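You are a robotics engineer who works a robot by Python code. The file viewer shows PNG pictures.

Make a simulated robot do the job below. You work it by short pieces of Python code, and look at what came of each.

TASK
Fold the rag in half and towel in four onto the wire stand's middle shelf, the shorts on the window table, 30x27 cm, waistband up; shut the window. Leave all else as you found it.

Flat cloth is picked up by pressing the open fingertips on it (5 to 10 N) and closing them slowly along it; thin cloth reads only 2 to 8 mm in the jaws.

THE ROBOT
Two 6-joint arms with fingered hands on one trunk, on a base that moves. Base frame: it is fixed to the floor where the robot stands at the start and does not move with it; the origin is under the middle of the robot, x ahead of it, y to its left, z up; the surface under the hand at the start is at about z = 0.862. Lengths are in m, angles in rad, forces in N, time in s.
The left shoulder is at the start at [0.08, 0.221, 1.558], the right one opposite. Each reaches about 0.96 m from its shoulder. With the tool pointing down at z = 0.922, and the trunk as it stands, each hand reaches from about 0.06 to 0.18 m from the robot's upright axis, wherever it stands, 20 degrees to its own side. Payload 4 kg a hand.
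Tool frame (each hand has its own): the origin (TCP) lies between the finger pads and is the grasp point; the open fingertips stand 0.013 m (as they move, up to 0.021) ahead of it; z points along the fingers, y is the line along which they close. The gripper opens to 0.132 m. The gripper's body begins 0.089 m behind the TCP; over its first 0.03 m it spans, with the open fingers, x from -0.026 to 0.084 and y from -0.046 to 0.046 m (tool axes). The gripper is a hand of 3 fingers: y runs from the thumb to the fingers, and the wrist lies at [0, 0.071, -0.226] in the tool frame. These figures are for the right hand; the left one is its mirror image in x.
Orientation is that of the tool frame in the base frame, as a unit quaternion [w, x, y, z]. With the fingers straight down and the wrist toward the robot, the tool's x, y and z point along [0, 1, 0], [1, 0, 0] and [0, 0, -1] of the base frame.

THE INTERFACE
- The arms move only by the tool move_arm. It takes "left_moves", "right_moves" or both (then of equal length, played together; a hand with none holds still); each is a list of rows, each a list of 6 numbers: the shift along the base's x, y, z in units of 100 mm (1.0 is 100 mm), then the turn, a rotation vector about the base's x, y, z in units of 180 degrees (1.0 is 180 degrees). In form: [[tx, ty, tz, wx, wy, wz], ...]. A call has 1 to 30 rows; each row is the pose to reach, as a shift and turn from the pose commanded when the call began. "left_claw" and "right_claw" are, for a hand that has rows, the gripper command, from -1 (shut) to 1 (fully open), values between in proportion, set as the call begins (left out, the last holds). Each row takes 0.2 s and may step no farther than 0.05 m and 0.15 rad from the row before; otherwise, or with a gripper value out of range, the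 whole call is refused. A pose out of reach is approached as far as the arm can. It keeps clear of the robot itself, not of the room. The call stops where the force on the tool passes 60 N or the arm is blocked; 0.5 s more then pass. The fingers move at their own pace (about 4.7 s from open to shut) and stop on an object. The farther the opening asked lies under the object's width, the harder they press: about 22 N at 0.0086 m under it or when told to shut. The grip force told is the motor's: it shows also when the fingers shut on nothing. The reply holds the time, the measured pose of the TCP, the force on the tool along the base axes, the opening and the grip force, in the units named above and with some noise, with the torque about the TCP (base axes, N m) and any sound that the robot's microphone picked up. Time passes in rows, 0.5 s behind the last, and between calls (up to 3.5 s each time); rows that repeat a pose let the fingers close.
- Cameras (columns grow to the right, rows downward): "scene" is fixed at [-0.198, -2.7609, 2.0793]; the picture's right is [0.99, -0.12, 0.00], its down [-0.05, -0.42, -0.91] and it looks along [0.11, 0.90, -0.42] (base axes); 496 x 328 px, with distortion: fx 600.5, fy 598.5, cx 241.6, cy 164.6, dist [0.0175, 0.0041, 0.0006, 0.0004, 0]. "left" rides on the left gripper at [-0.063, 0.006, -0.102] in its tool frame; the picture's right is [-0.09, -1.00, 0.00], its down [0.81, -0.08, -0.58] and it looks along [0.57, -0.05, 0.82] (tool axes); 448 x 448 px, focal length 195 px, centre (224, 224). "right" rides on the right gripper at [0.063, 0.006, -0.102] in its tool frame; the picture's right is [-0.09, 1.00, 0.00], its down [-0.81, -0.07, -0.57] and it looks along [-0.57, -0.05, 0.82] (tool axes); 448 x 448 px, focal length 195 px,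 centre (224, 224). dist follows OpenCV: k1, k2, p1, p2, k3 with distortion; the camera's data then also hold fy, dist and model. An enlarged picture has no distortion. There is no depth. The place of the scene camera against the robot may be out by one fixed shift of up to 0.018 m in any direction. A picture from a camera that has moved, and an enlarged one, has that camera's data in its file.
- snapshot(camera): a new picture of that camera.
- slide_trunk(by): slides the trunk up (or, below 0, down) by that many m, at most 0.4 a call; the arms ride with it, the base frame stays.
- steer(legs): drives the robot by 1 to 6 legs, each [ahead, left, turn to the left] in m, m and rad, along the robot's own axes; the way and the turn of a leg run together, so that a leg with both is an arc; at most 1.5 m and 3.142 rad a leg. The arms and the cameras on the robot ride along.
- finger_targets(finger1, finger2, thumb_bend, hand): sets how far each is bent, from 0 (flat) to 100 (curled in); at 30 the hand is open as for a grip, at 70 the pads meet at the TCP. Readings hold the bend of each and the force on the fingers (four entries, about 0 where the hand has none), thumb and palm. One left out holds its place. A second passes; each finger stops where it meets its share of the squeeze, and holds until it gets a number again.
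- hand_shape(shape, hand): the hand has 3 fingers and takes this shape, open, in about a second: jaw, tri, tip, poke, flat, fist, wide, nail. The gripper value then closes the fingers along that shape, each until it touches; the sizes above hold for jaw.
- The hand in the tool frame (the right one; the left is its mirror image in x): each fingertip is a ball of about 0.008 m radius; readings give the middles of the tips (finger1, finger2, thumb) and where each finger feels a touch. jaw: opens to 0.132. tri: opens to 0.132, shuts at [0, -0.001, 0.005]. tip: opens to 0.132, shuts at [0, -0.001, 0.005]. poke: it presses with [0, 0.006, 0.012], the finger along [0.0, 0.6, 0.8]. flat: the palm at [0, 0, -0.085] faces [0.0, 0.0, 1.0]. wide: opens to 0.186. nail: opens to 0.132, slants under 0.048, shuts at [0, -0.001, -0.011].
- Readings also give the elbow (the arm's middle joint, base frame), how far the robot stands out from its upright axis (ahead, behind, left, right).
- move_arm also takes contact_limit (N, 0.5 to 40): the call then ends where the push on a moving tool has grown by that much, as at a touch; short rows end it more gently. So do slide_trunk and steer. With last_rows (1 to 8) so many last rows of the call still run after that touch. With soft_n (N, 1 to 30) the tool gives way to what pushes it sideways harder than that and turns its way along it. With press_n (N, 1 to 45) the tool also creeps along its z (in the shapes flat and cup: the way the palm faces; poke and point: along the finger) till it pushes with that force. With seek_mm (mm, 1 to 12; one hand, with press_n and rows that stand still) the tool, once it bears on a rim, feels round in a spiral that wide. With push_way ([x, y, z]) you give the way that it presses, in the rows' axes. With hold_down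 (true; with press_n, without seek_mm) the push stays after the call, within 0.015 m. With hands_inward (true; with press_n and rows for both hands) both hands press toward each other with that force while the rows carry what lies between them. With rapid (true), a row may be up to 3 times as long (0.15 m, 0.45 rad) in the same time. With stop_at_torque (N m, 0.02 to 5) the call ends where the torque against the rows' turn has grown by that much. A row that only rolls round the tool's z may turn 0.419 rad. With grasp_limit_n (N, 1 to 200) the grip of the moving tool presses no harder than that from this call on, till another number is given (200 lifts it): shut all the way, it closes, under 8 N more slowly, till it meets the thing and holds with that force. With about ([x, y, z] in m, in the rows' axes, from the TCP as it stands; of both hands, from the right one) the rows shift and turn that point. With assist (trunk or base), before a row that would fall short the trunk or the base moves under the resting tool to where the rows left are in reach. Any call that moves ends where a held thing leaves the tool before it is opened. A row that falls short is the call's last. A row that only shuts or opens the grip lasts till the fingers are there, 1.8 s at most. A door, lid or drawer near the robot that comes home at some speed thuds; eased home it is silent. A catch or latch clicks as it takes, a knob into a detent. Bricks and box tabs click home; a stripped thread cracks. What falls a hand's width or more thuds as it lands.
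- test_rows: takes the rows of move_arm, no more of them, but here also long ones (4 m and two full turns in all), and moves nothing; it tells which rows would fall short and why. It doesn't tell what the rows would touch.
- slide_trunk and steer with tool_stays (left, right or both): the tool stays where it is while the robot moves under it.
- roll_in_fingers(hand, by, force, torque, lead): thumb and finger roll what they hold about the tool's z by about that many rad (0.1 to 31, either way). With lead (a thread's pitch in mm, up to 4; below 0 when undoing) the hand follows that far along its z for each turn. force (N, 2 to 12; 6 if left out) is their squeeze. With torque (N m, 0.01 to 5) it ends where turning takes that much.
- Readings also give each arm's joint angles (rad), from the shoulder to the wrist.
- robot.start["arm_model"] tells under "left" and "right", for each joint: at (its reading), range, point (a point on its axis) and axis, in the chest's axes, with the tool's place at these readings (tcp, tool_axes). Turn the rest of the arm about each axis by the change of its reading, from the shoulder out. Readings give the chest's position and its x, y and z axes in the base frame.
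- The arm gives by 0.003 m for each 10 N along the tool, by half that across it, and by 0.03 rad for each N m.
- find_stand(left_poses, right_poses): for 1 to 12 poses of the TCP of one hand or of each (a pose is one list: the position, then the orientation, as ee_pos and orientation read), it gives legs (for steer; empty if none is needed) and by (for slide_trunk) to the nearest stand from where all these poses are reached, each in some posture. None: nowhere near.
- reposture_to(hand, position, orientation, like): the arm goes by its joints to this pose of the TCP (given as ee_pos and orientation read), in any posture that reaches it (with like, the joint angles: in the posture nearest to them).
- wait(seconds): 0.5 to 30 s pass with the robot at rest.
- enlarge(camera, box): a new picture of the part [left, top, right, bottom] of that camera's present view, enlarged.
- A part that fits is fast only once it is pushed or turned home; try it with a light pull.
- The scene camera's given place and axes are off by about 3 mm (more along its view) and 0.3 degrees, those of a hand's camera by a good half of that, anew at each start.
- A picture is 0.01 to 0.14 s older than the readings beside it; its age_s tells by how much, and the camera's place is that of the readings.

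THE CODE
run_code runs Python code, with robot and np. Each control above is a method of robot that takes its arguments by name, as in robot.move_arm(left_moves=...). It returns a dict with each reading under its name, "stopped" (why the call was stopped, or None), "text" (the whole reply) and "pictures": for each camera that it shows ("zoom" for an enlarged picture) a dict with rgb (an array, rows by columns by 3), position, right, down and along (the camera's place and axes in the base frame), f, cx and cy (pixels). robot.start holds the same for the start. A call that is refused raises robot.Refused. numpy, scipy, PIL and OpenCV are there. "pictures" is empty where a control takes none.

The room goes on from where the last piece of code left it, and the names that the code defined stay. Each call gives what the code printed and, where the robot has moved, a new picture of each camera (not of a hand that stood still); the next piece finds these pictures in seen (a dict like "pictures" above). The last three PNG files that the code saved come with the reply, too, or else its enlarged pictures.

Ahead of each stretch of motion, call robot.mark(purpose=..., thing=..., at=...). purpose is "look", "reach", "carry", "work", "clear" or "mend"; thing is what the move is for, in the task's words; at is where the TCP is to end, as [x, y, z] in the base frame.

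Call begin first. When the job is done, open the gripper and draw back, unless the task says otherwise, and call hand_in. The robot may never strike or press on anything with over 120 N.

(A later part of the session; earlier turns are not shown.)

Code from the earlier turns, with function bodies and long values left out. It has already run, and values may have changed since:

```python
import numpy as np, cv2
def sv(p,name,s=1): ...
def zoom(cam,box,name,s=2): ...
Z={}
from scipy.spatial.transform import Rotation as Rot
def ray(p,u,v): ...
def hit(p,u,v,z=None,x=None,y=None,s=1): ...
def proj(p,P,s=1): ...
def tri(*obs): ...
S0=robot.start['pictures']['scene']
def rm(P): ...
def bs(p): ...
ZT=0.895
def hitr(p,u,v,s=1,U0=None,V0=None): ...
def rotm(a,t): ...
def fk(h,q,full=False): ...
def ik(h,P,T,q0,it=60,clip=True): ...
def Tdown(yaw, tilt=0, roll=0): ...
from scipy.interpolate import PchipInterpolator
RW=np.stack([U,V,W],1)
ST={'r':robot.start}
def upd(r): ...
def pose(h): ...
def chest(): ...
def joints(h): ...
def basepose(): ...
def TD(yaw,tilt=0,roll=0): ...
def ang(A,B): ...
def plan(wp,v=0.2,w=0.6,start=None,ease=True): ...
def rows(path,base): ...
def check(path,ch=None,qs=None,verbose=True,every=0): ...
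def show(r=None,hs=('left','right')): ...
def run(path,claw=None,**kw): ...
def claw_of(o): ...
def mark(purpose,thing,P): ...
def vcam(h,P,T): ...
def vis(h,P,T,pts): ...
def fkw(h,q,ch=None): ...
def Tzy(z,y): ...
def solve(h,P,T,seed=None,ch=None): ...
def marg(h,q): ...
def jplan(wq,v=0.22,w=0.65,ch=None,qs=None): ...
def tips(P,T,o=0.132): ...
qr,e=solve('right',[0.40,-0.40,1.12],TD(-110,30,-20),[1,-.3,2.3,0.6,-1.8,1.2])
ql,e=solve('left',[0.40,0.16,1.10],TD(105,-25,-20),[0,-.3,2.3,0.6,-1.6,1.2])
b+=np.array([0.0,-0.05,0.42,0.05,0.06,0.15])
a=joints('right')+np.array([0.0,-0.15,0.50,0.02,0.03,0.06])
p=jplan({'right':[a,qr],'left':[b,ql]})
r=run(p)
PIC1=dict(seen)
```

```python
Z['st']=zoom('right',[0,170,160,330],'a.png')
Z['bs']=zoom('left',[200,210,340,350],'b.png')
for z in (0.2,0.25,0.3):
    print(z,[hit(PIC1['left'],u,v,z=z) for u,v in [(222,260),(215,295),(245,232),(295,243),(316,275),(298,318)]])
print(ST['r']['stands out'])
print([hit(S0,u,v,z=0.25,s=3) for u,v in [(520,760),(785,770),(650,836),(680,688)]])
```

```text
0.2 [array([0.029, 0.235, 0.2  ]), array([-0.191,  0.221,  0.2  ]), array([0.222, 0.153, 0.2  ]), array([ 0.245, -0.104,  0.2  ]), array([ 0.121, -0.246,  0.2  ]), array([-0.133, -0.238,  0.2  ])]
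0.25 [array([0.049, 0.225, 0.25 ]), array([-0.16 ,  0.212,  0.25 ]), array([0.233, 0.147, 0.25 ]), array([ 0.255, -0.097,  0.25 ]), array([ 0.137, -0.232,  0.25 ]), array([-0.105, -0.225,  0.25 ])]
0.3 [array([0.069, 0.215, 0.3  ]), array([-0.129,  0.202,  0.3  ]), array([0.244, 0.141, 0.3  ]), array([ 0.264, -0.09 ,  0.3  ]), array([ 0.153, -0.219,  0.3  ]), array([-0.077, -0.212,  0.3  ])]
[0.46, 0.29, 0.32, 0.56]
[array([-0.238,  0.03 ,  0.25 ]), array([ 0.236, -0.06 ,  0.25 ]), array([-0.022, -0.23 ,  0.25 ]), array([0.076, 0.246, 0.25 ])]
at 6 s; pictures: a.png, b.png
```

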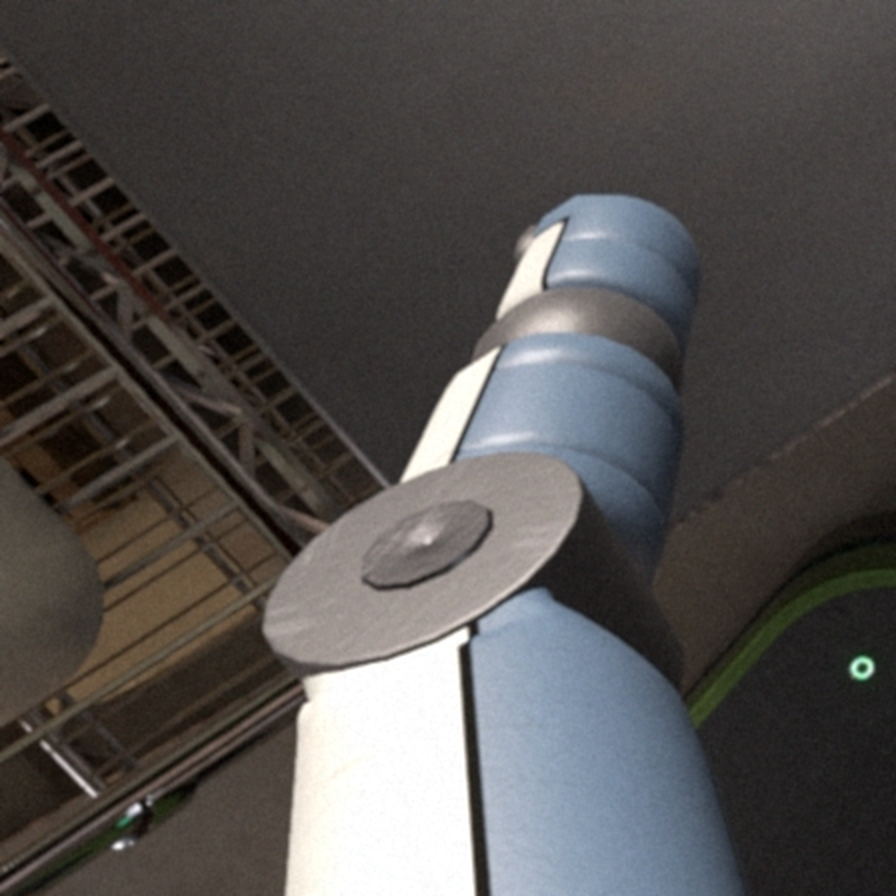

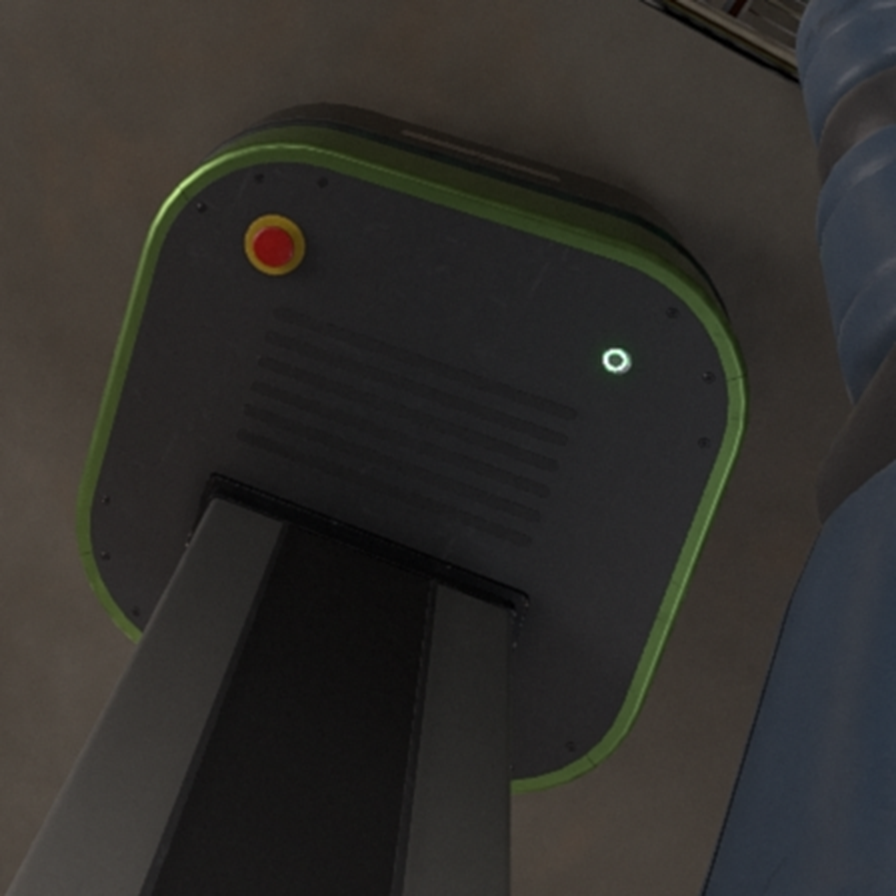

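```python
def chest_at(u,v,a=0,z=1.558):
    A=rotm([0,0,1],a)@np.array([[1,0,0.0036],[0,1,0],[-0.0036,0,1]])
    return np.array([u+0.0056*np.cos(a),v+0.0056*np.sin(a),z]),A
print(chest(),np.array(ST['r']['chest axes']))
ch=chest_at(-0.10,-0.76)
ragp=np.array([[u,v,0.92] for u in np.linspace(0.52,0.84,5) for v in np.linspace(-1.0,-0.78,4)])
out=[]
for u in (0.55,0.6,0.65):
 for v in (-0.85,-0.92,-0.98):
  for z in (1.08,1.13):
   for yaw in (-90,-110,-130):
    for tilt in (15,30,40):
        P=np.array([u,v,z]);T=TD(yaw,tilt,0)
        s=vis('right',P,T,ragp).mean()
        if s>0.9:
            q,e=solve('right',P,T,[0.3,.3,1.5,0.7,-1.6,1.5],ch)
            if e<1e-3 and marg('right',q).min()>0.05: out.append((round(s,2),u,v,z,yaw,tilt,q))
for o in out[:25]: print(o)
out=[]
for u in (0.5,0.56):
 for v in (-0.55,-0.65):
  for z in (1.08,1.13):
   for yaw in (70,90,110,130):
    for tilt in (-30,-40):
      for roll in (0,20):
        P=np.array([u,v,z]);T=TD(yaw,tilt,roll)
        s=vis('left',P,T,ragp).mean()
        if s>0.8:
            q,e=solve('left',P,T,[0.3,.3,1.5,0.7,-1.6,1.5],ch)
            if e<1e-3 and marg('left',q).min()>0.05: out.append((round(s,2),u,v,z,yaw,tilt,roll,q))
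for o in out[:25]: print(o)
```

```text
(array([ 0.002, -0.   ,  1.558]), array([[ 0.971, -0.238,  0.001],
       [ 0.238,  0.971, -0.   ],
       [-0.001,  0.001,  1.   ]])) [[ 1.     0.    -0.001]
 [ 0.     1.     0.001]
 [ 0.001 -0.001  1.   ]]
(np.float64(0.95), 0.55, -0.85, 1.08, -110, 40, array([-0.271,  0.131,  1.731,  0.293, -0.96 ,  1.875]))
(np.float64(0.95), 0.55, -0.85, 1.08, -130, 30, array([-0.328,  0.241,  1.652,  0.006, -1.048,  2.402]))
(np.float64(1.0), 0.55, -0.85, 1.08, -130, 40, array([-0.39 ,  0.188,  1.657, -0.174, -0.916,  2.432]))
(np.float64(1.0), 0.55, -0.85, 1.13, -90, 30, array([-0.13 ,  0.274,  1.758,  0.634, -1.451,  1.623]))
(np.float64(0.95), 0.55, -0.85, 1.13, -90, 40, array([-0.14 ,  0.174,  1.825,  0.633, -1.285,  1.498]))
(np.float64(0.95), 0.55, -0.85, 1.13, -110, 30, array([-0.23 ,  0.25 ,  1.791,  0.352, -1.268,  1.987]))
(np.float64(1.0), 0.55, -0.85, 1.13, -110, 40, array([-0.271,  0.164,  1.839,  0.27 , -1.095,  1.921]))
(np.float64(1.0), 0.55, -0.85, 1.13, -130, 30, array([-0.328,  0.278,  1.752,  0.006, -1.184,  2.403]))
(np.float64(1.0), 0.55, -0.85, 1.13, -130, 40, array([-0.39 ,  0.219,  1.765, -0.159, -1.053,  2.405]))
(np.float64(1.0), 0.55, -0.92, 1.08, -90, 40, array([ 0.023,  0.131,  1.73 ,  0.752, -1.277,  1.283]))
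(np.float64(0.95), 0.55, -0.92, 1.08, -110, 30, array([-0.075,  0.185,  1.728,  0.476, -1.208,  1.795]))
(np.float64(1.0), 0.55, -0.92, 1.08, -110, 40, array([-0.107,  0.096,  1.773,  0.436, -1.024,  1.703]))
(np.float64(0.95), 0.55, -0.92, 1.08, -130, 30, array([-0.179,  0.195,  1.714,  0.133, -1.074,  2.242]))
(np.float64(0.95), 0.55, -0.92, 1.08, -130, 40, array([-0.237,  0.132,  1.73 , -0.018, -0.918,  2.246]))
(np.float64(1.0), 0.55, -0.92, 1.13, -90, 30, array([ 0.022,  0.264,  1.771,  0.709, -1.538,  1.518]))
(np.float64(1.0), 0.55, -0.92, 1.13, -90, 40, array([ 0.023,  0.164,  1.839,  0.729, -1.382,  1.381]))
(np.float64(1.0), 0.55, -0.92, 1.13, -110, 30, array([-0.075,  0.224,  1.828,  0.457, -1.331,  1.86 ]))
(np.float64(1.0), 0.55, -0.92, 1.13, -110, 40, array([-0.107,  0.131,  1.881,  0.405, -1.153,  1.769]))
(np.float64(0.95), 0.55, -0.92, 1.13, -130, 15, array([-0.092,  0.347,  1.721,  0.322, -1.399,  2.32 ]))
(np.float64(0.95), 0.55, -0.92, 1.13, -130, 30, array([-0.179,  0.234,  1.814,  0.125, -1.211,  2.261]))
(np.float64(0.95), 0.55, -0.92, 1.13, -130, 40, array([-0.237,  0.164,  1.838, -0.016, -1.059,  2.243]))
(np.float64(0.95), 0.55, -0.98, 1.13, -90, 30, array([ 0.152,  0.277,  1.753,  0.767, -1.613,  1.428]))
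(np.float64(0.95), 0.55, -0.98, 1.13, -110, 30, array([ 0.062,  0.223,  1.829,  0.543, -1.39 ,  1.752]))
(np.float64(0.95), 0.55, -0.98, 1.13, -130, 15, array([ 0.033,  0.342,  1.727,  0.397, -1.439,  2.217]))
(np.float64(0.95), 0.55, -0.98, 1.13, -130, 40, array([-0.096,  0.139,  1.87 ,  0.113, -1.072,  2.098]))
(np.float64(0.85), 0.5, -0.55, 1.08, 90, -30, 20, array([ 0.302,  0.182,  1.635,  1.139, -1.695,  1.197]))
(np.float64(1.0), 0.5, -0.55, 1.08, 90, -40, 20, array([ 0.321,  0.108,  1.673,  1.179, -1.62 ,  1.009]))
(np.float64(0.9), 0.5, -0.55, 1.08, 110, -30, 20, array([ 0.236,  0.044,  1.806,  1.019, -1.355,  1.413]))
(np.float64(0.85), 0.5, -0.55, 1.08, 110, -40, 20, array([ 0.228, -0.033,  1.837,  1.05 , -1.24 ,  1.219]))
(np.float64(0.9), 0.5, -0.55, 1.13, 70, -40, 0, array([ 0.252,  0.154,  1.851,  0.973, -1.781,  1.04 ]))
(np.float64(1.0), 0.5, -0.55, 1.13, 90, -30, 20, array([ 0.302,  0.21 ,  1.747,  1.158, -1.752,  1.325]))
(np.float64(1.0), 0.5, -0.55, 1.13, 90, -40, 20, array([ 0.321,  0.131,  1.793,  1.189, -1.674,  1.141]))
(np.float64(0.85), 0.5, -0.55, 1.13, 110, -30, 20, array([ 0.236,  0.075,  1.918,  0.997, -1.432,  1.537]))
(np.float64(0.9), 0.5, -0.65, 1.08, 90, -40, 0, array([-0.107,  0.006,  1.879,  0.676, -1.214,  1.398]))
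(np.float64(1.0), 0.5, -0.65, 1.08, 90, -40, 20, array([ 0.082,  0.055,  1.737,  1.122, -1.411,  1.114]))
(np.float64(0.9), 0.5, -0.65, 1.08, 110, -30, 20, array([-0.021,  0.016,  1.838,  0.9  , -1.155,  1.565]))
(np.float64(0.85), 0.5, -0.65, 1.08, 110, -40, 20, array([-0.048, -0.057,  1.862,  0.915, -1.018,  1.385]))
(np.float64(1.0), 0.5, -0.65, 1.13, 70, -40, 0, array([ 0.013,  0.12 ,  1.894,  0.888, -1.612,  1.178]))
(np.float64(1.0), 0.5, -0.65, 1.13, 70, -40, 20, array([ 0.142,  0.234,  1.658,  1.23 , -1.813,  1.053]))
(np.float64(0.85), 0.5, -0.65, 1.13, 90, -30, 0, array([-0.098,  0.145,  1.933,  0.647, -1.504,  1.627]))
(np.float64(0.9), 0.5, -0.65, 1.13, 90, -30, 20, array([ 0.077,  0.161,  1.811,  1.081, -1.572,  1.43 ]))
(np.float64(0.95), 0.5, -0.65, 1.13, 90, -40, 0, array([-0.107,  0.043,  1.988,  0.649, -1.329,  1.492]))
(np.float64(1.0), 0.5, -0.65, 1.13, 90, -40, 20, array([ 0.082,  0.079,  1.856,  1.105, -1.474,  1.244]))
(np.float64(0.95), 0.5, -0.65, 1.13, 110, -30, 20, array([-0.021,  0.048,  1.951,  0.857, -1.248,  1.685]))
(np.float64(0.9), 0.5, -0.65, 1.13, 110, -40, 20, array([-0.048, -0.031,  1.983,  0.852, -1.111,  1.514]))
(np.float64(0.85), 0.5, -0.65, 1.13, 130, -30, 20, array([-0.17 , -0.008,  2.014,  0.462, -0.973,  2.088]))
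(np.float64(1.0), 0.56, -0.55, 1.08, 70, -40, 20, array([ 0.31 ,  0.451,  1.192,  1.181, -1.879,  0.751]))
(np.float64(0.95), 0.56, -0.55, 1.08, 90, -30, 20, array([ 0.267,  0.34 ,  1.416,  1.127, -1.638,  1.156]))
(np.float64(0.95), 0.56, -0.55, 1.08, 90, -40, 20, array([ 0.281,  0.264,  1.47 ,  1.171, -1.566,  0.98 ]))
(np.float64(0.9), 0.56, -0.55, 1.13, 70, -40, 0, array([ 0.221,  0.302,  1.648,  0.956, -1.726,  1.011]))
at 6 s; pictures: none, as the robot has not moved
```

```python
def legs(targets,start=None):
    cur=basepose() if start is None else np.array(start,float);L=[]
    for t in targets:
        t=np.array(t,float);d=t[:2]-cur[:2];a=cur[2];dl=np.array([[np.cos(a),np.sin(a)],[-np.sin(a),np.cos(a)]])@d;w=t[2]-a
        if abs(w)>1e-4:
            Vm=np.array([[np.sin(w),-(1-np.cos(w))],[1-np.cos(w),np.sin(w)]])/w;dl=np.linalg.solve(Vm,dl)
        L.append([float(dl[0]),float(dl[1]),float(w)]);cur=t
    return L
def drive(targets,**kw):
    return upd(robot.steer(legs=legs(targets),**kw))
ch=chest_at(-0.11,-0.78)
qr,e=solve('right',[0.56,-0.92,1.12],TD(-100,35),[0,.2,1.8,0.6,-1.3,1.6],ch);print(qr,e)
ql,e=solve('left',[0.50,-0.62,1.12],TD(90,-38,15),[0,.1,1.8,1,-1.4,1.3],ch);print(ql,e)
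p=jplan({'right':[qr],'left':[ql]});check(p)
print(min(tips(P,T)[:,2].min() for h in p for P,T in p[h]))
print(legs([(-0.14,-0.45,0),(-0.11,-0.78,0)]))
mark('reach','rag',[0.56,-0.92,1.12])
r=run(p);show()
r=drive([(-0.14,-0.45,0),(-0.11,-0.78,0)]);show()
```

```text
[-0.075  0.232  1.753  0.566 -1.285  1.631] 6.372978798908112e-06
[ 0.16   0.112  1.827  1.046 -1.53   1.247] 4.62532424667794e-05
right 14 rows worst 0.0000 margin 0.17 jump 0.10 q [-0.075  0.232  1.753  0.566 -1.285  1.631] elbow [ 0.244 -0.159  1.202] wrist [ 0.556 -0.057  1.306]
left 14 rows worst 0.0000 margin 0.37 jump 0.09 q [ 0.16   0.112  1.827  1.046 -1.53   1.247] elbow [0.096 0.263 1.19 ] wrist [0.402 0.393 1.279]
1.0653940366386214
[[-0.1941276331409678, -0.4295789588849071, -0.243], [0.030000000000000013, -0.33, 0.0]]
t 9.4 stopped None base [ 0.    -0.001  0.243] chest z 1.5581
left [0.552 0.3   1.121] z [ 0.645 -0.117 -0.755] y [-0.07   0.975 -0.211] F [-0.345 -1.114 -0.8  ] open 0.1318 grip 0.1 ff [0.1, 0.0, 0.0, 0.1, 0.1, 0.1] q [ 0.166  0.096  1.847  1.058 -1.532  1.244]
right [0.681 0.023 1.122] z [ 0.572  0.035 -0.82 ] y [ 0.066 -0.998  0.004] F [ 1.284 -0.2    0.6  ] open 0.1318 grip 0.0 ff [0.1, 0.1, 0.0, 0.0, 0.1, 0.1] q [-0.077  0.222  1.78   0.56  -1.297  1.639]
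t 21.6 stopped None base [-0.113 -0.78  -0.005] chest z 1.5581
left [ 0.495 -0.62   1.121] z [ 0.596 -0.273 -0.755] y [ 0.169  0.962 -0.214] F [-0.73  -0.384 -0.7  ] open 0.1318 grip 0.0 ff [0.0, 0.1, 0.0, 0.0, 0.0, 0.1] q [ 0.166  0.096  1.848  1.058 -1.534  1.244]
right [ 0.552 -0.92   1.122] z [ 0.564 -0.107 -0.819] y [-0.179 -0.984  0.005] F [ 1.259 -0.516  0.1  ] open 0.1318 grip 0.0 ff [0.1, 0.0, 0.0, 0.0, 0.1, 0.0] q [-0.077  0.222  1.778  0.56  -1.297  1.639]
at 22 s; pictures: scene, right, left
```

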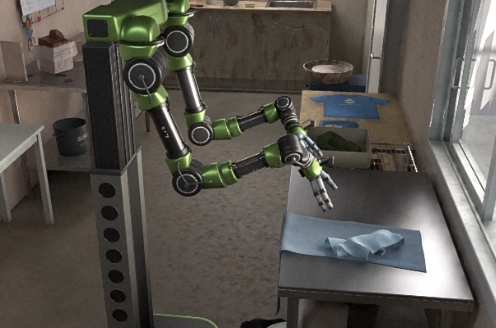

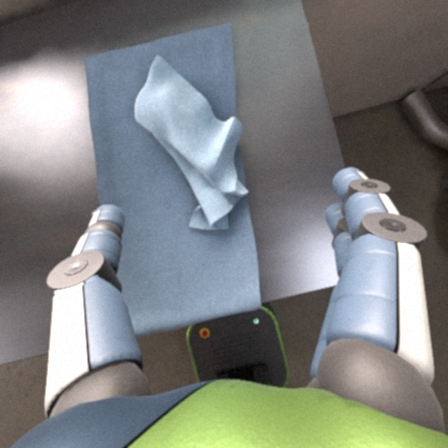

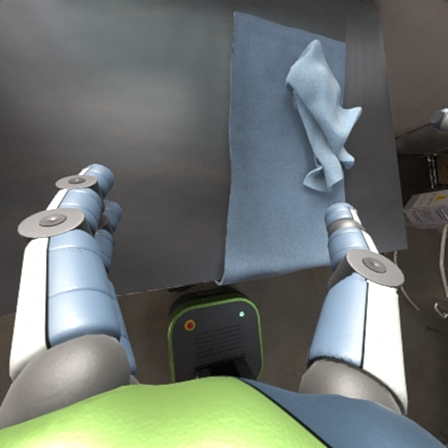

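```python
PIC2=dict(seen)
Z['rr']=zoom('right',[100,45,290,235],'a.png',2.5)
Z['rl']=zoom('left',[245,30,415,200],'b.png',2.5)
Z['rs']=zoom('scene',[318,215,410,275],'c.png',2.5)
print('towel FL',tri((PIC2['right'],86,58),(PIC2['left'],235,13),(S0,1260,692,3))[0]@RW, tri((PIC2['right'],86,58),(PIC2['left'],235,13))[0]@RW)
print('towel FR',tri((PIC2['right'],231,24),(PIC2['left'],346,43))[0]@RW,tri((PIC2['right'],231,24),(S0,1279,817,3)))
print('table NR',tri((PIC2['left'],408,248),(S0,836,863,3))[0]@RW)
```

```text
towel FL [ 0.892 -0.744  0.908] [ 0.898 -0.745  0.902]
towel FR [ 0.876 -1.007  0.908] (array([ 0.609, -1.186,  0.907]), [0.0001, 0.0001])
table NR [ 0.394 -1.14   0.899]
at 22 s; pictures: a.png, b.png, c.png
```

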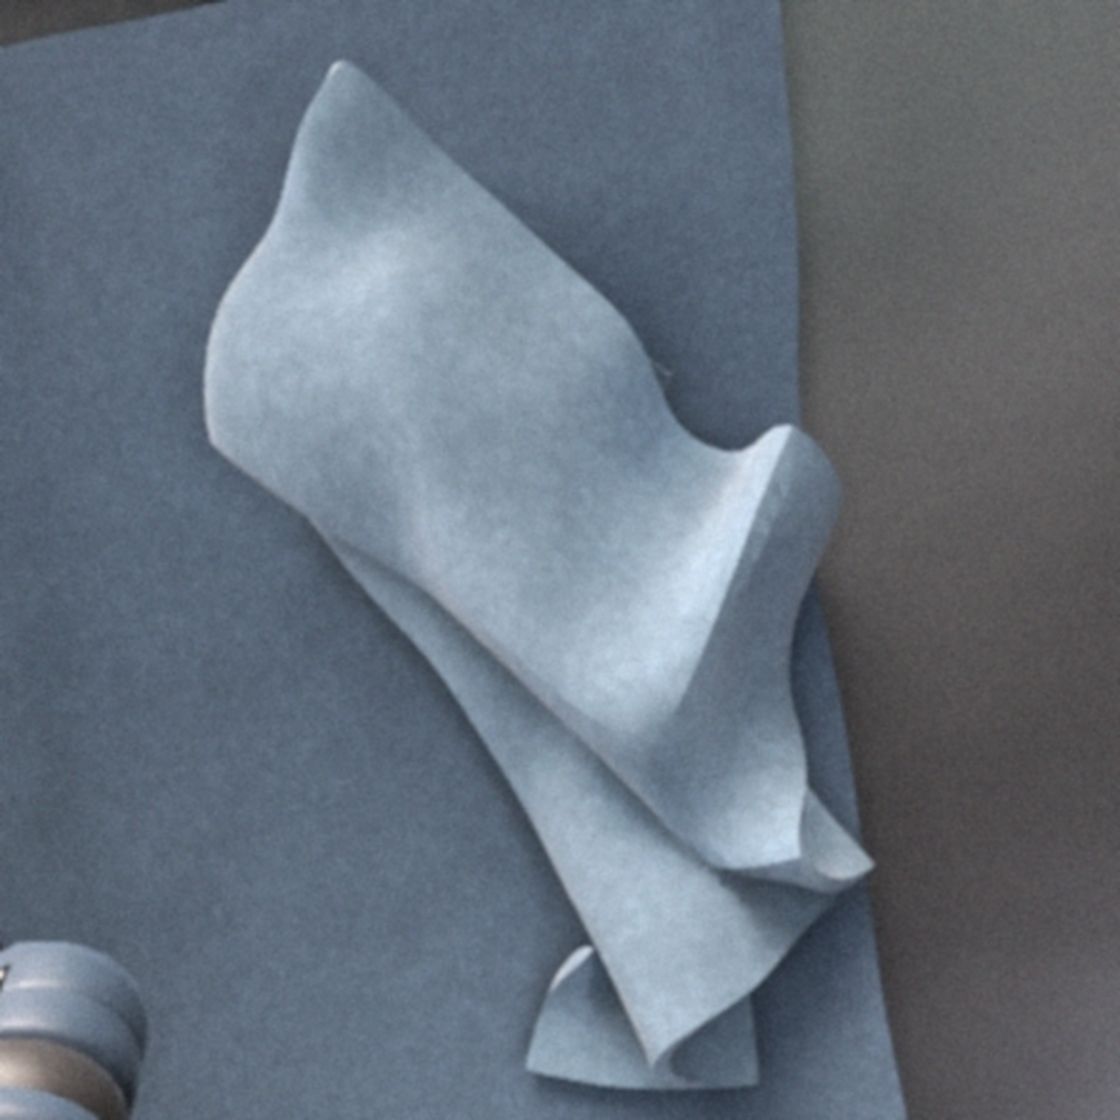

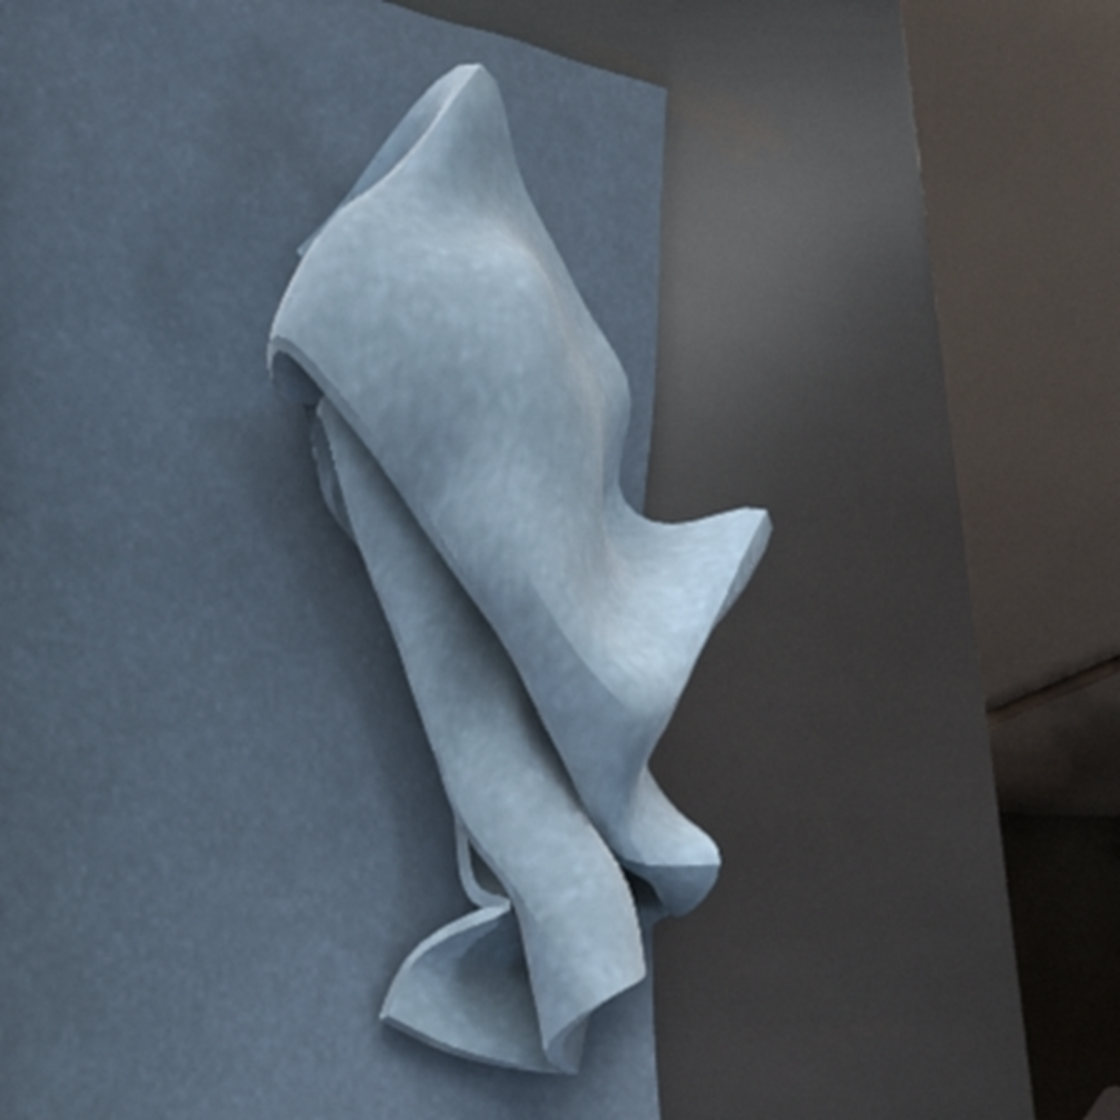

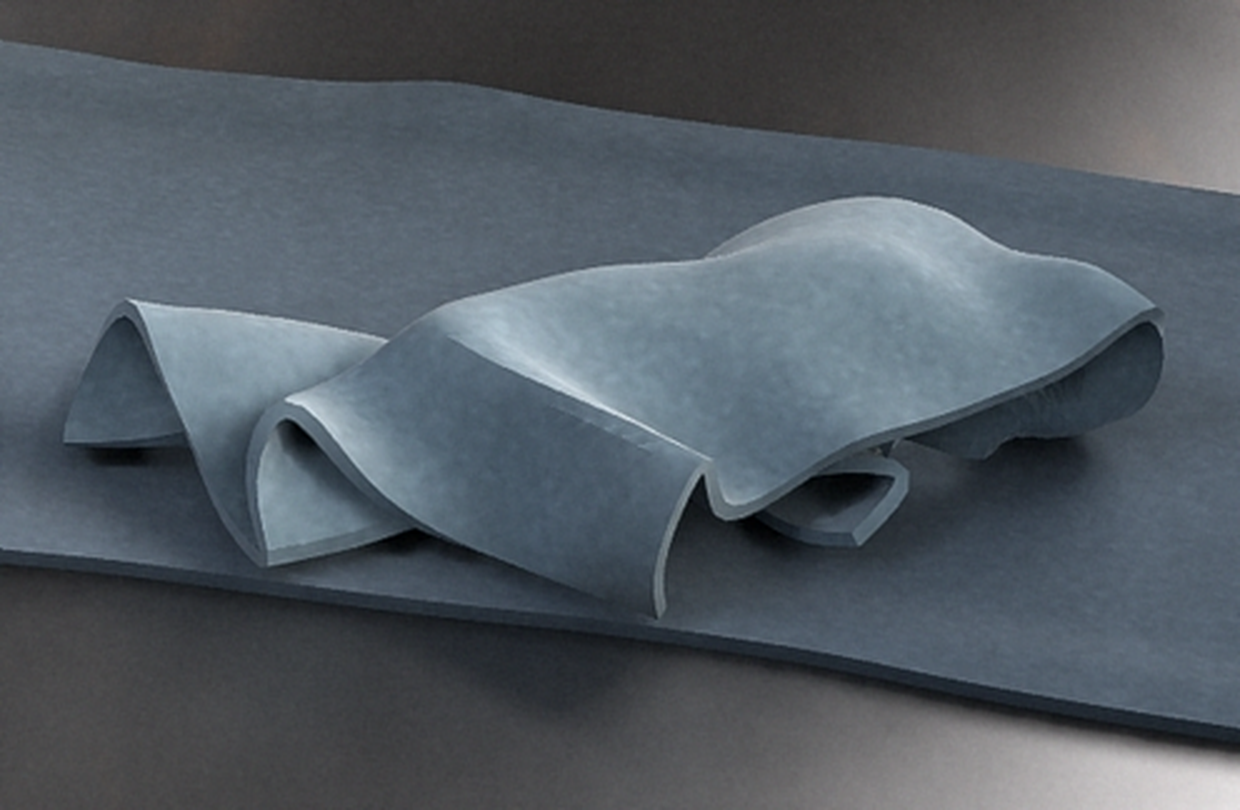

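```python
s=2.5
pts={'r1':dict(rs=(288,400),rr=(800,860),rl=(720,863)),
'v2':dict(rs=(265,565),rr=(875,865),rl=(680,917)),
'r2':dict(rs=(130,300),rr=(655,1065),rl=(555,1066)),
'p1':dict(rs=(64,441),rr=(759,1085),rl=(578,1073)),
'p2':dict(rr=(527,1070),rl=(381,1017)),
'p3':dict(rr=(590,946),rl=(510,903)),
'Cr':dict(rs=(708,460),rr=(790,427),rl=(762,512)),
'tip':dict(rs=(1162,312),rr=(340,62),rl=(477,66)),
'C':dict(rs=(657,615),rr=(838,500)),
'Crb':dict(rs=(450,335),rr=(665,720),rl=(650,740)),
'arch':dict(rr=(213,440),rl=(275,340))}
res=[]
for n,o in pts.items():
    hand=[(Z[k],*o[k],s) for k in o if k!='rs']
    allo=[(Z[k],*o[k],s) for k in o]
    a=tri(*hand) if len(hand)>1 else None;b=tri(*allo)
    line=n+' '+(str(rm(a[0]))+str(a[1]) if a else '')+' all '+str(rm(b[0]))+str(b[1])
    if a and 'rs' in o:
        O,d=ray(Z['rs'],(o['rs'][0]+.5)/s-.5,(o['rs'][1]+.5)/s-.5);e=(np.eye(3)-np.outer(d,d))@(a[0]-O);line+=' off '+str(rm(e))
    print(line)
Z['hs']=zoom('scene',[285,150,355,225],'a.png',2.5)
for h in ('left','right'):
    P,T=pose(h);print(h,proj(Z['hs'],bs(np.array([P+T@np.array(t) for t in ST['r'][h+'_fingertips']])),2.5))
```

```text
r1 [ 0.59 -0.94  0.95][0.0004, 0.0004] all [ 0.589 -0.94   0.95 ][0.0014, 0.0003, 0.0011] off [0.002 0.    0.   ]
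v2 [ 0.587 -0.962  0.916][0.0013, 0.0013] all [ 0.586 -0.963  0.915][0.0021, 0.0024, 0.0007] off [0.003 0.001 0.002]
r2 [ 0.543 -0.89   0.932][0.0064, 0.0064] all [ 0.544 -0.887  0.94 ][0.0056, 0.0055, 0.0094] off [-0.006 -0.006 -0.01 ]
p1 [ 0.536 -0.915  0.916][0.0001, 0.0001] all [ 0.535 -0.915  0.916][0.0023, 0.0011, 0.0013] off [ 0.003 -0.     0.   ]
p2 [ 0.558 -0.85   0.91 ][0.0, 0.0] all [ 0.558 -0.85   0.91 ][0.0, 0.0]
p3 [ 0.585 -0.88   0.933][0.0, 0.0] all [ 0.585 -0.88   0.933][0.0, 0.0]
Cr [ 0.694 -0.965  0.956][0.0002, 0.0002] all [ 0.693 -0.965  0.956][0.0012, 0.0005, 0.0008] off [ 0.002 -0.     0.   ]
tip [ 0.815 -0.879  0.955][0.0003, 0.0003] all [ 0.814 -0.879  0.955][0.0004, 0.0001, 0.0005] off [0.001 0.    0.   ]
C  all [ 0.685 -0.978  0.919][0.0039, 0.0039]
Crb [ 0.629 -0.917  0.953][0.0034, 0.0034] all [ 0.629 -0.916  0.955][0.0017, 0.003, 0.0043] off [-0.001 -0.002 -0.004]
arch [ 0.743 -0.817  0.938][0.0001, 0.0001] all [ 0.743 -0.817  0.938][0.0001, 0.0001]
left [[639.155  61.824]
 [586.215  98.789]
 [541.024 160.032]]
right [[751.694 618.841]
 [683.156 648.348]
 [791.408 415.454]]
at 22 s; pictures: a.png
```

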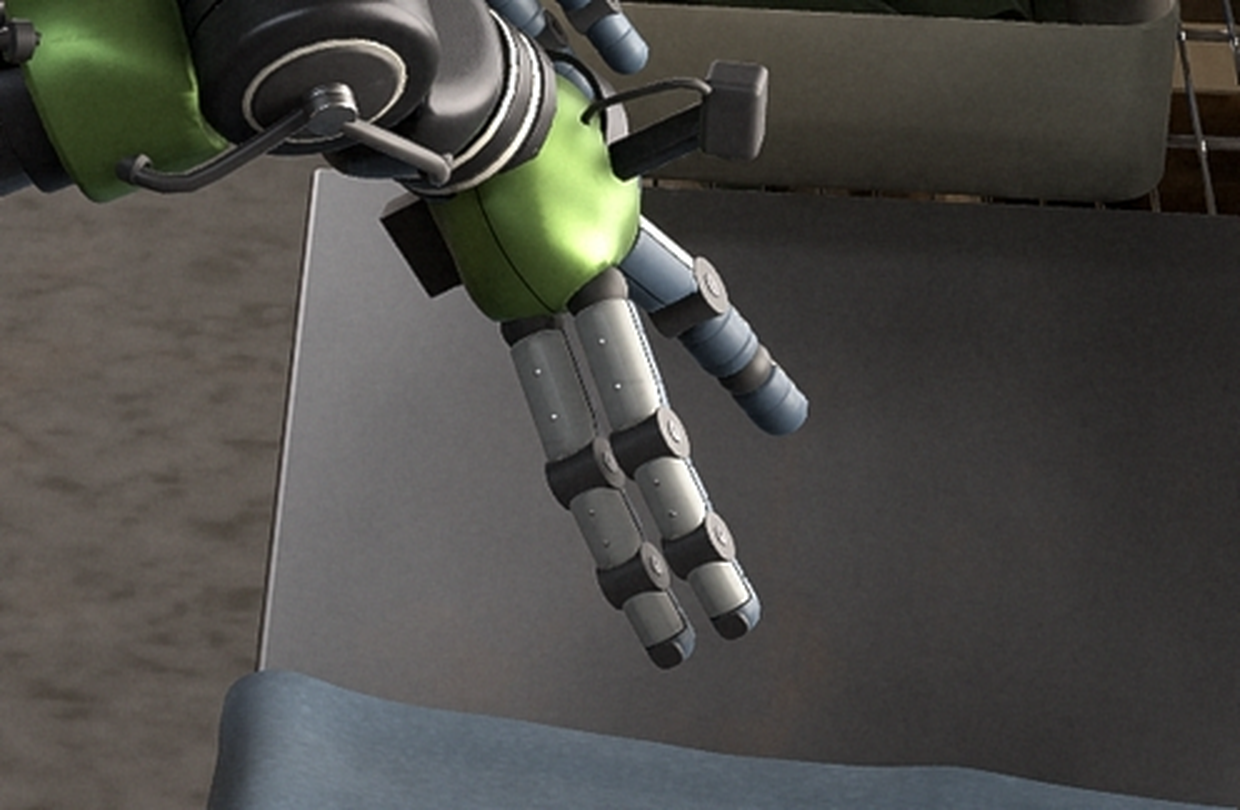

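```python
ZT=0.90
C,A=chest();ch=(C+[0,0,-0.11],A)
for tilt in (10,20,30):
    q,e=solve('right',[0.678,-0.953,0.937],TD(-126,tilt),None,ch);print(tilt,q,e,marg('right',q).min())
# hold poses
for P in ([0.58,-0.70,1.38],[0.55,-0.65,1.38],[0.6,-0.75,1.38]):
  for T,n in ((TD(-126,60),'a'),(Tzy([0.8,0.3,-0.3],[0,-1,0]),'b'),(Tzy([0.7,0.5,-0.4],[-0.3,-1,0]),'c'),(Tzy([0.8,0.4,-0.2],[0,-0.3,1]),'d'),(TD(-140,40,20),'e')):
    q,e=solve('right',P,T,None,ch);print(P,n,q,round(e,4),marg('right',q).min().round(2))
```

```text
10 [-0.022  0.84   0.641  0.553 -0.981  1.956] 8.31709268448541e-06 0.606039541389874
20 [-0.059  0.697  0.876  0.437 -0.92   1.975] 3.4375231167756515e-06 0.8410589934003456
30 [-0.098  0.595  1.006  0.328 -0.809  1.968] 3.913362091265274e-05 0.9713422250960155
[0.58, -0.7, 1.38] a [-0.71   0.884  1.623 -0.519 -1.415  2.253] 0.0 0.59
[0.58, -0.7, 1.38] b [-0.345  0.65   1.948  0.737 -1.341  1.525] 0.0 0.62
[0.58, -0.7, 1.38] c [-0.251  0.685  1.861  1.04  -1.289  1.715] 0.0 0.7
[0.58, -0.7, 1.38] d [-0.407  0.779  1.889  0.239 -1.995  0.264] 0.0 0.01
[0.58, -0.7, 1.38] e [-0.61   0.904  1.715 -0.24  -1.457  2.504] 0.0002 0.5
[0.55, -0.65, 1.38] a [-0.813  0.907  1.57  -0.612 -1.423  2.323] 0.0 0.58
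[0.55, -0.65, 1.38] b [-0.47   0.637  1.978  0.614 -1.314  1.586] 0.0 0.59
[0.55, -0.65, 1.38] c [-0.368  0.662  1.912  0.923 -1.251  1.778] 0.0 0.65
[0.55, -0.65, 1.38] d [-0.529  0.772  1.906  0.156 -1.995  0.326] 0.0 0.01
[0.55, -0.65, 1.38] e [-0.721  0.915  1.686 -0.342 -1.457  2.563] 0.0 0.44
[0.6, -0.75, 1.38] a [-0.613  0.857  1.685 -0.431 -1.421  2.187] 0.0001 0.59
[0.6, -0.75, 1.38] b [-0.231  0.658  1.929  0.845 -1.375  1.474] 0.0 0.63
[0.6, -0.75, 1.38] c [-0.144  0.702  1.822  1.14  -1.333  1.667] 0.0 0.67
[0.6, -0.75, 1.38] d [-0.295  0.781  1.882  0.316 -2.005  0.209] 0.0 0.0
[0.6, -0.75, 1.38] e [-0.508  0.89   1.751 -0.145 -1.469  2.45 ] 0.0 0.54
at 22 s; pictures: none, as the robot has not moved
```

```python
G=np.array([0.677,-0.952,0.940]);TG=TD(-126,18)
mark('reach','rag',G)
r=upd(robot.slide_trunk(by=-0.11));show()
p=plan({'right':[(G-TG[:,2]*0.065,TG),(G,TG)]},v=0.08,w=0.4);check(p)
r=run(p,claw={'right':claw_of(0.045)});show(hs=['right'])
print(ST['r']['right_fingertips'])
Z['g']=zoom('scene',[325,205,410,272],'a.png',2)
```

```text
t 23.4 stopped None base [-0.113 -0.78  -0.005] chest z 1.4485
left [ 0.495 -0.622  1.012] z [ 0.598 -0.27  -0.755] y [ 0.17   0.963 -0.209] F [-0.682 -0.579 -0.1  ] open 0.1318 grip 0.1 ff [0.0, 0.0, 0.0, 0.0, 0.0, 0.0] q [ 0.168  0.098  1.85   1.058 -1.536  1.246]
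right [ 0.553 -0.923  1.013] z [ 0.562 -0.105 -0.82 ] y [-0.18  -0.984  0.003] F [ 1.382 -0.177  0.7  ] open 0.1318 grip 0.0 ff [0.0, 0.1, 0.1, 0.0, 0.0, 0.1] q [-0.077  0.223  1.78   0.56  -1.299  1.641]
right 12 rows worst 0.0000 margin 0.72 jump 0.10 q [-0.058  0.715  0.861  0.448 -0.948  1.989] elbow [ 0.237 -0.986  1.191] wrist [ 0.579 -0.968  1.155]
t 26.2 stopped None base [-0.113 -0.78  -0.005] chest z 1.4485
right [ 0.677 -0.953  0.939] z [ 0.252 -0.184 -0.95 ] y [-0.586 -0.81   0.002] F [0.68  0.166 0.6  ] open 0.0456 grip 0.1 ff [0.0, 0.1, 0.0, 0.0, 0.0, 0.1] q [-0.058  0.693  0.906  0.44  -0.965  1.997]
[[0.0117, 0.0298, 0.0058], [-0.0117, 0.0305, 0.0056], [0.0, -0.0318, 0.0043]]
at 26 s; pictures: scene, right, left, a.png
```

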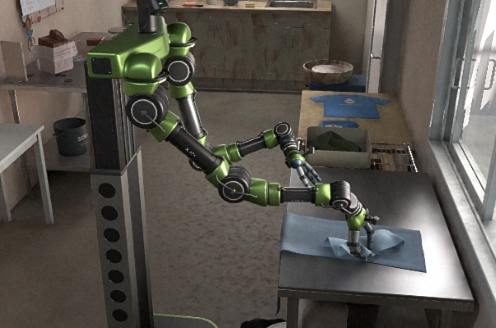

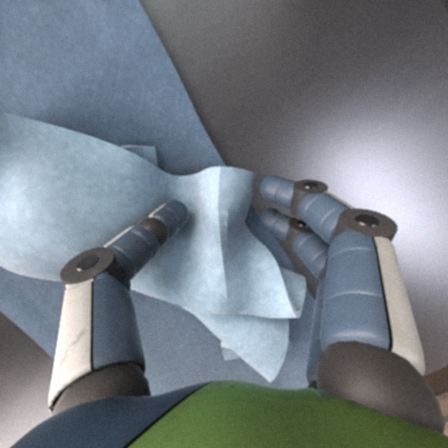

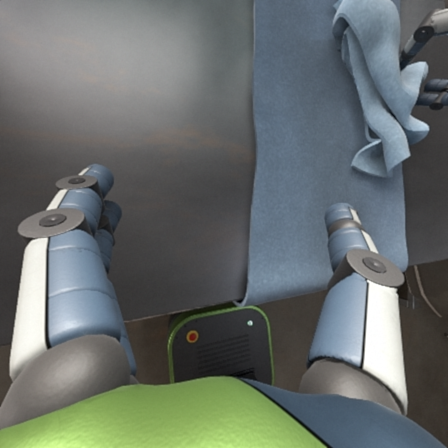

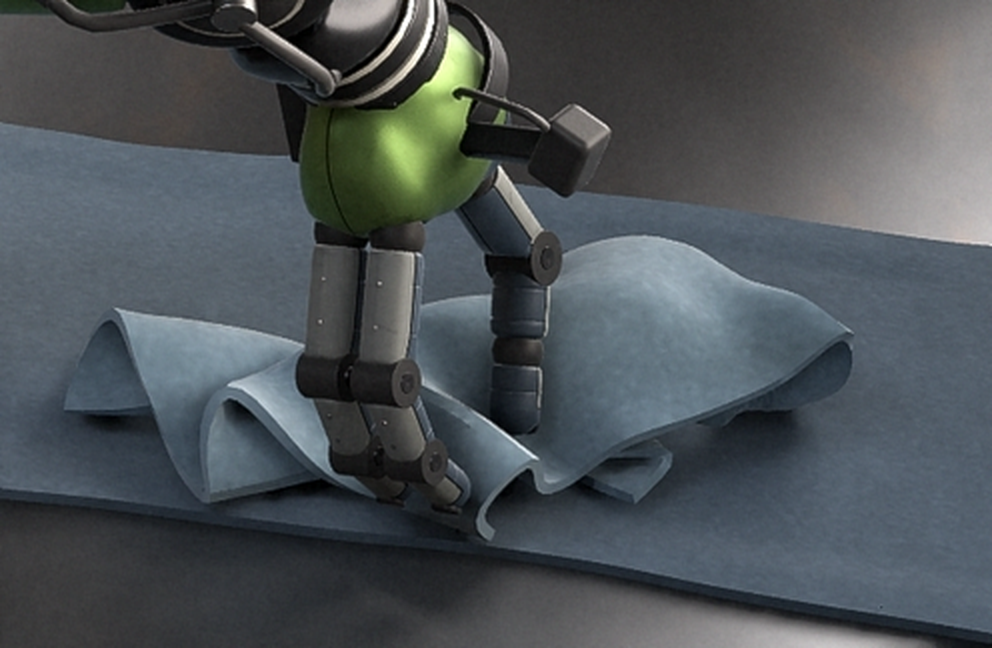

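```python
G2=G+[0.001,-0.002,-0.004]
r=run({'right':[(G2,TG)]*8},claw={'right':-1});show(hs=['right'])
mark('carry','rag',[0.58,-0.72,1.38])
p=plan({'right':[(G2+[-0.005,0.005,0.10],TD(-126,28))]},v=0.12);check(p)
r=run(p);show(hs=['right'])
Z['g']=zoom('scene',[305,175,430,272],'a.png',2)
```

```text
t 28.4 stopped None base [-0.113 -0.78  -0.005] chest z 1.4485
right [ 0.678 -0.953  0.935] z [ 0.246 -0.18  -0.952] y [-0.59  -0.807 -0.   ] F [ 0.436 -0.099  0.9  ] open 0.0 grip 7.3 ff [0.0, 0.0, 0.1, 0.0, 0.0, 0.0] q [-0.056  0.7    0.881  0.449 -0.951  1.991]
right 6 rows worst 0.0001 margin 0.86 jump 0.10 q [-0.102  0.617  1.269  0.277 -1.104  2.091] elbow [ 0.21  -0.976  1.165] wrist [ 0.546 -0.944  1.235]
t 30.7 stopped None base [-0.113 -0.78  -0.005] chest z 1.4485
right [ 0.673 -0.949  1.036] z [ 0.379 -0.277 -0.883] y [-0.589 -0.808  0.   ] F [1.092 0.164 0.2  ] open 0.0 grip 22.1 ff [0.0, 0.0, 0.0, 0.0, 0.1, 0.1] q [-0.103  0.604  1.3    0.274 -1.115  2.096]
at 31 s; pictures: scene, right, a.png
```

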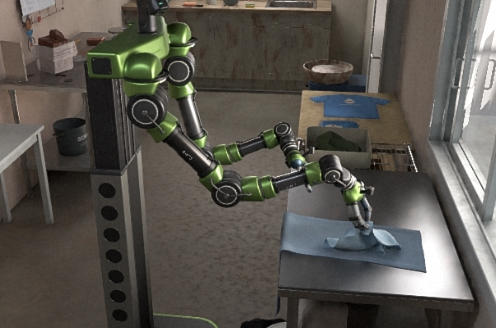

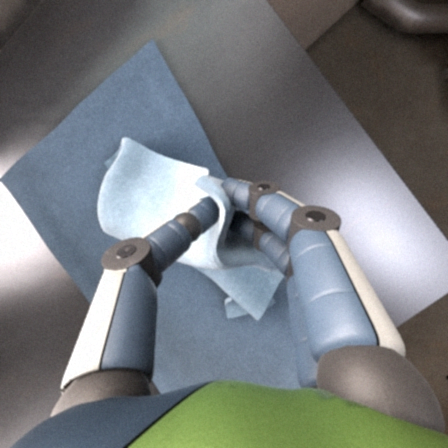

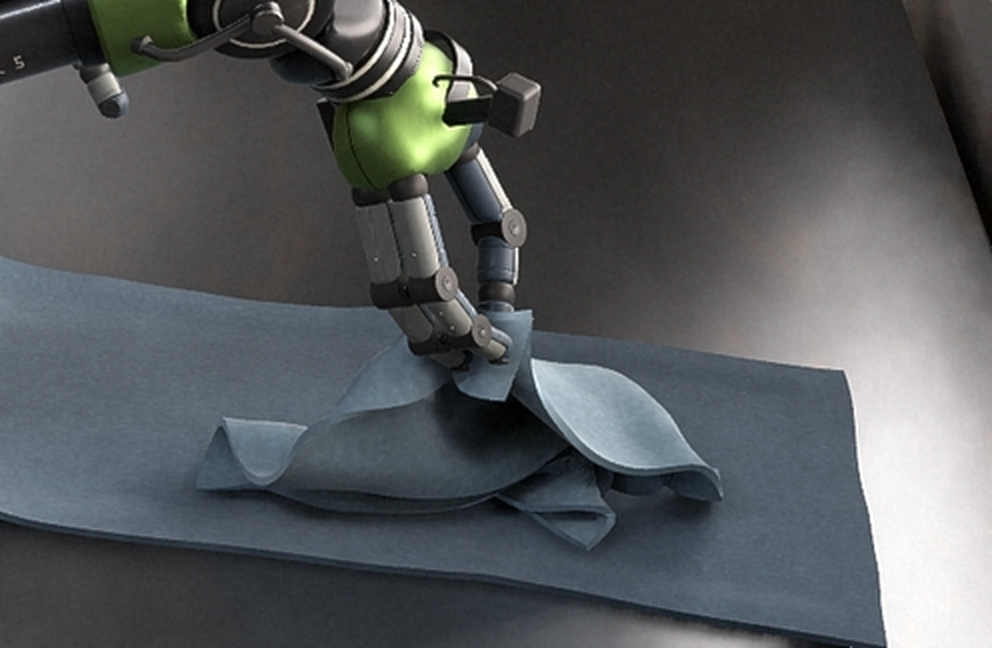

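```python
PR=np.array([0.63,-0.84,1.41]);TR=Tzy([0.75,0.25,-0.55],[-0.1,-1,0])
qr,e=solve('right',PR,TR);print(qr,e)
PL=np.array([0.40,-0.60,1.13]);TL=Tzy([0.85,-0.45,-0.2],[0.4,0.9,0])
ql,e=solve('left',PL,TL);print(ql,e)
pp=np.array([[0.63+a,-0.84+b,z] for a in (-0.1,0.1) for b in (-0.1,0.1) for z in (1.0,1.1,1.2)])
print(vis('left',PL,TL,pp))
p=plan({'right':[([0.665,-0.93,1.2],TD(-120,40)),(PR,TR)],'left':[([0.45,-0.60,1.08],Tzy([0.75,-0.36,-0.5],[0.3,0.9,-0.1])),(PL,TL)]},v=0.16);check(p)
r=run(p,claw={'left':claw_of(0.06)});show()
Z['h']=zoom('scene',[300,90,430,260],'a.png',2.5)
```

```text
[-0.072  0.878  1.784  0.904 -1.595  1.762] 1.8824443674591783e-06
[ 0.436 -0.183  2.165  1.455 -1.677  0.545] 5.166949348731411e-06
[ True  True  True  True  True  True  True  True  True  True  True  True]
right 14 rows worst 0.0001 margin 0.41 jump 0.10 q [-0.072  0.878  1.784  0.904 -1.595  1.762] elbow [ 0.276 -0.979  1.238] wrist [ 0.466 -0.967  1.525]
left 14 rows worst 0.0001 margin 0.33 jump 0.07 q [ 0.436 -0.183  2.165  1.455 -1.677  0.545] elbow [-0.061 -0.571  1.073] wrist [ 0.238 -0.434  1.175]
t 34.3 stopped None base [-0.113 -0.78  -0.005] chest z 1.4485
left [ 0.4  -0.6   1.13] z [ 0.867 -0.454 -0.204] y [ 0.461  0.887 -0.017] F [-0.464 -0.628  0.2  ] open 0.0598 grip 0.0 ff [0.0, 0.1, 0.0, 0.0, 0.0, 0.0] q [ 0.44  -0.194  2.18   1.456 -1.676  0.55 ]
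right [ 0.63 -0.84  1.41] z [ 0.779  0.261 -0.57 ] y [ 0.174 -0.964 -0.204] F [ 1.986 -0.543  0.4  ] open 0.0 grip 21.8 ff [0.0, 0.0, 0.0, 0.1, 0.1, 0.0] q [-0.073  0.874  1.803  0.906 -1.602  1.77 ]
at 35 s; pictures: scene, right, left, a.png
```

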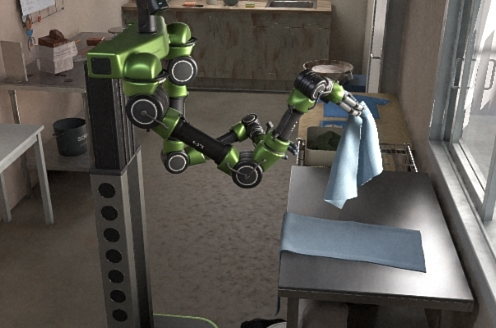

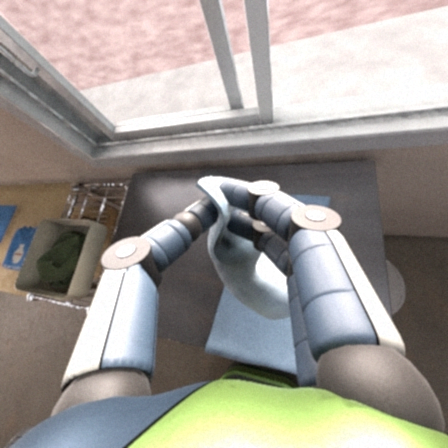

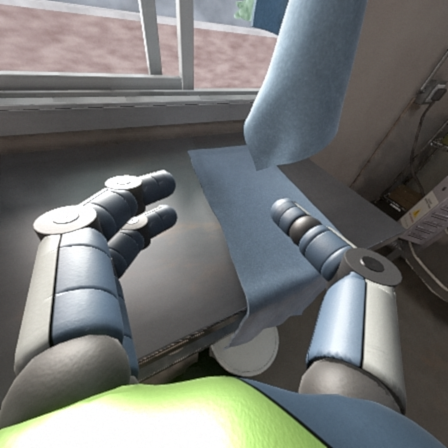

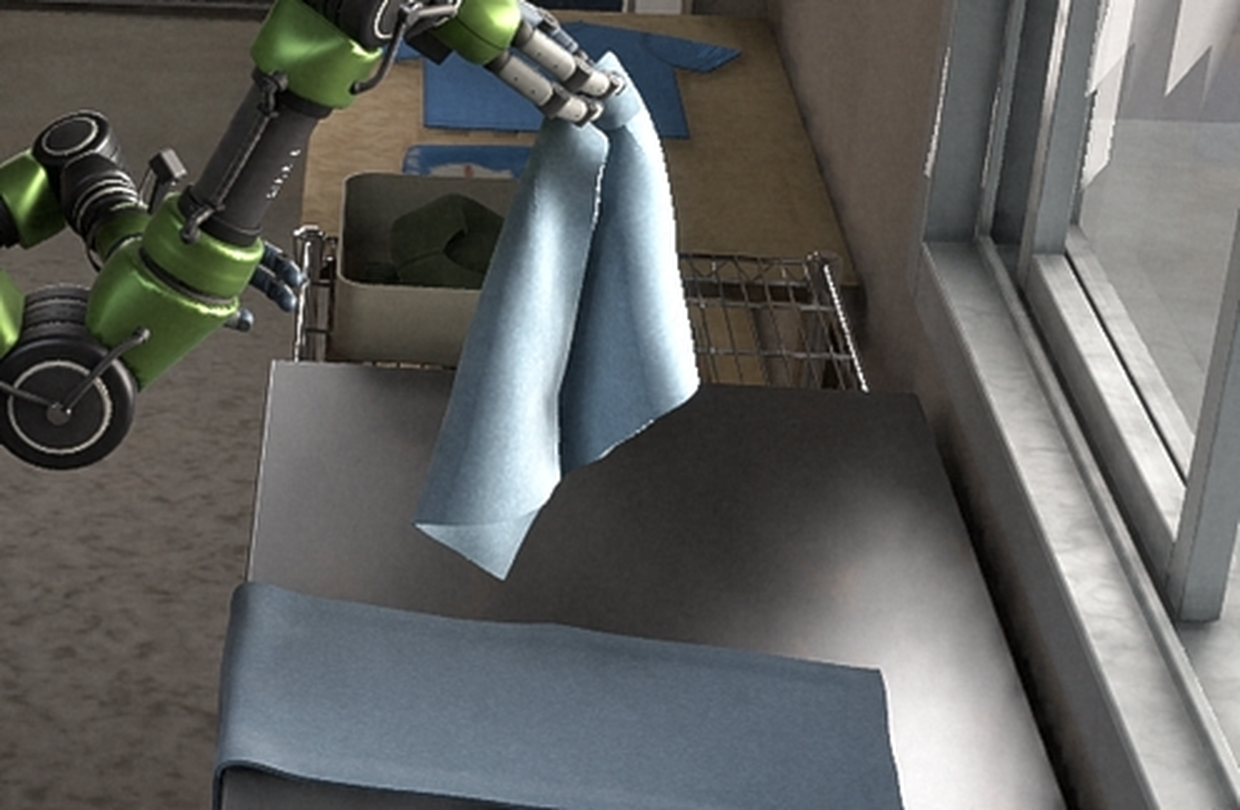

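```python
PIC3=dict(seen)
Z['h1']=zoom('scene',[305,140,400,215],'a.png',2.5)
Z['h2']=zoom('left',[210,0,400,190],'b.png',2.5)
Z['h3']=zoom('right',[150,150,330,330],'c.png',2.5)
```

```text
at 41 s; pictures: a.png, b.png, c.png
```

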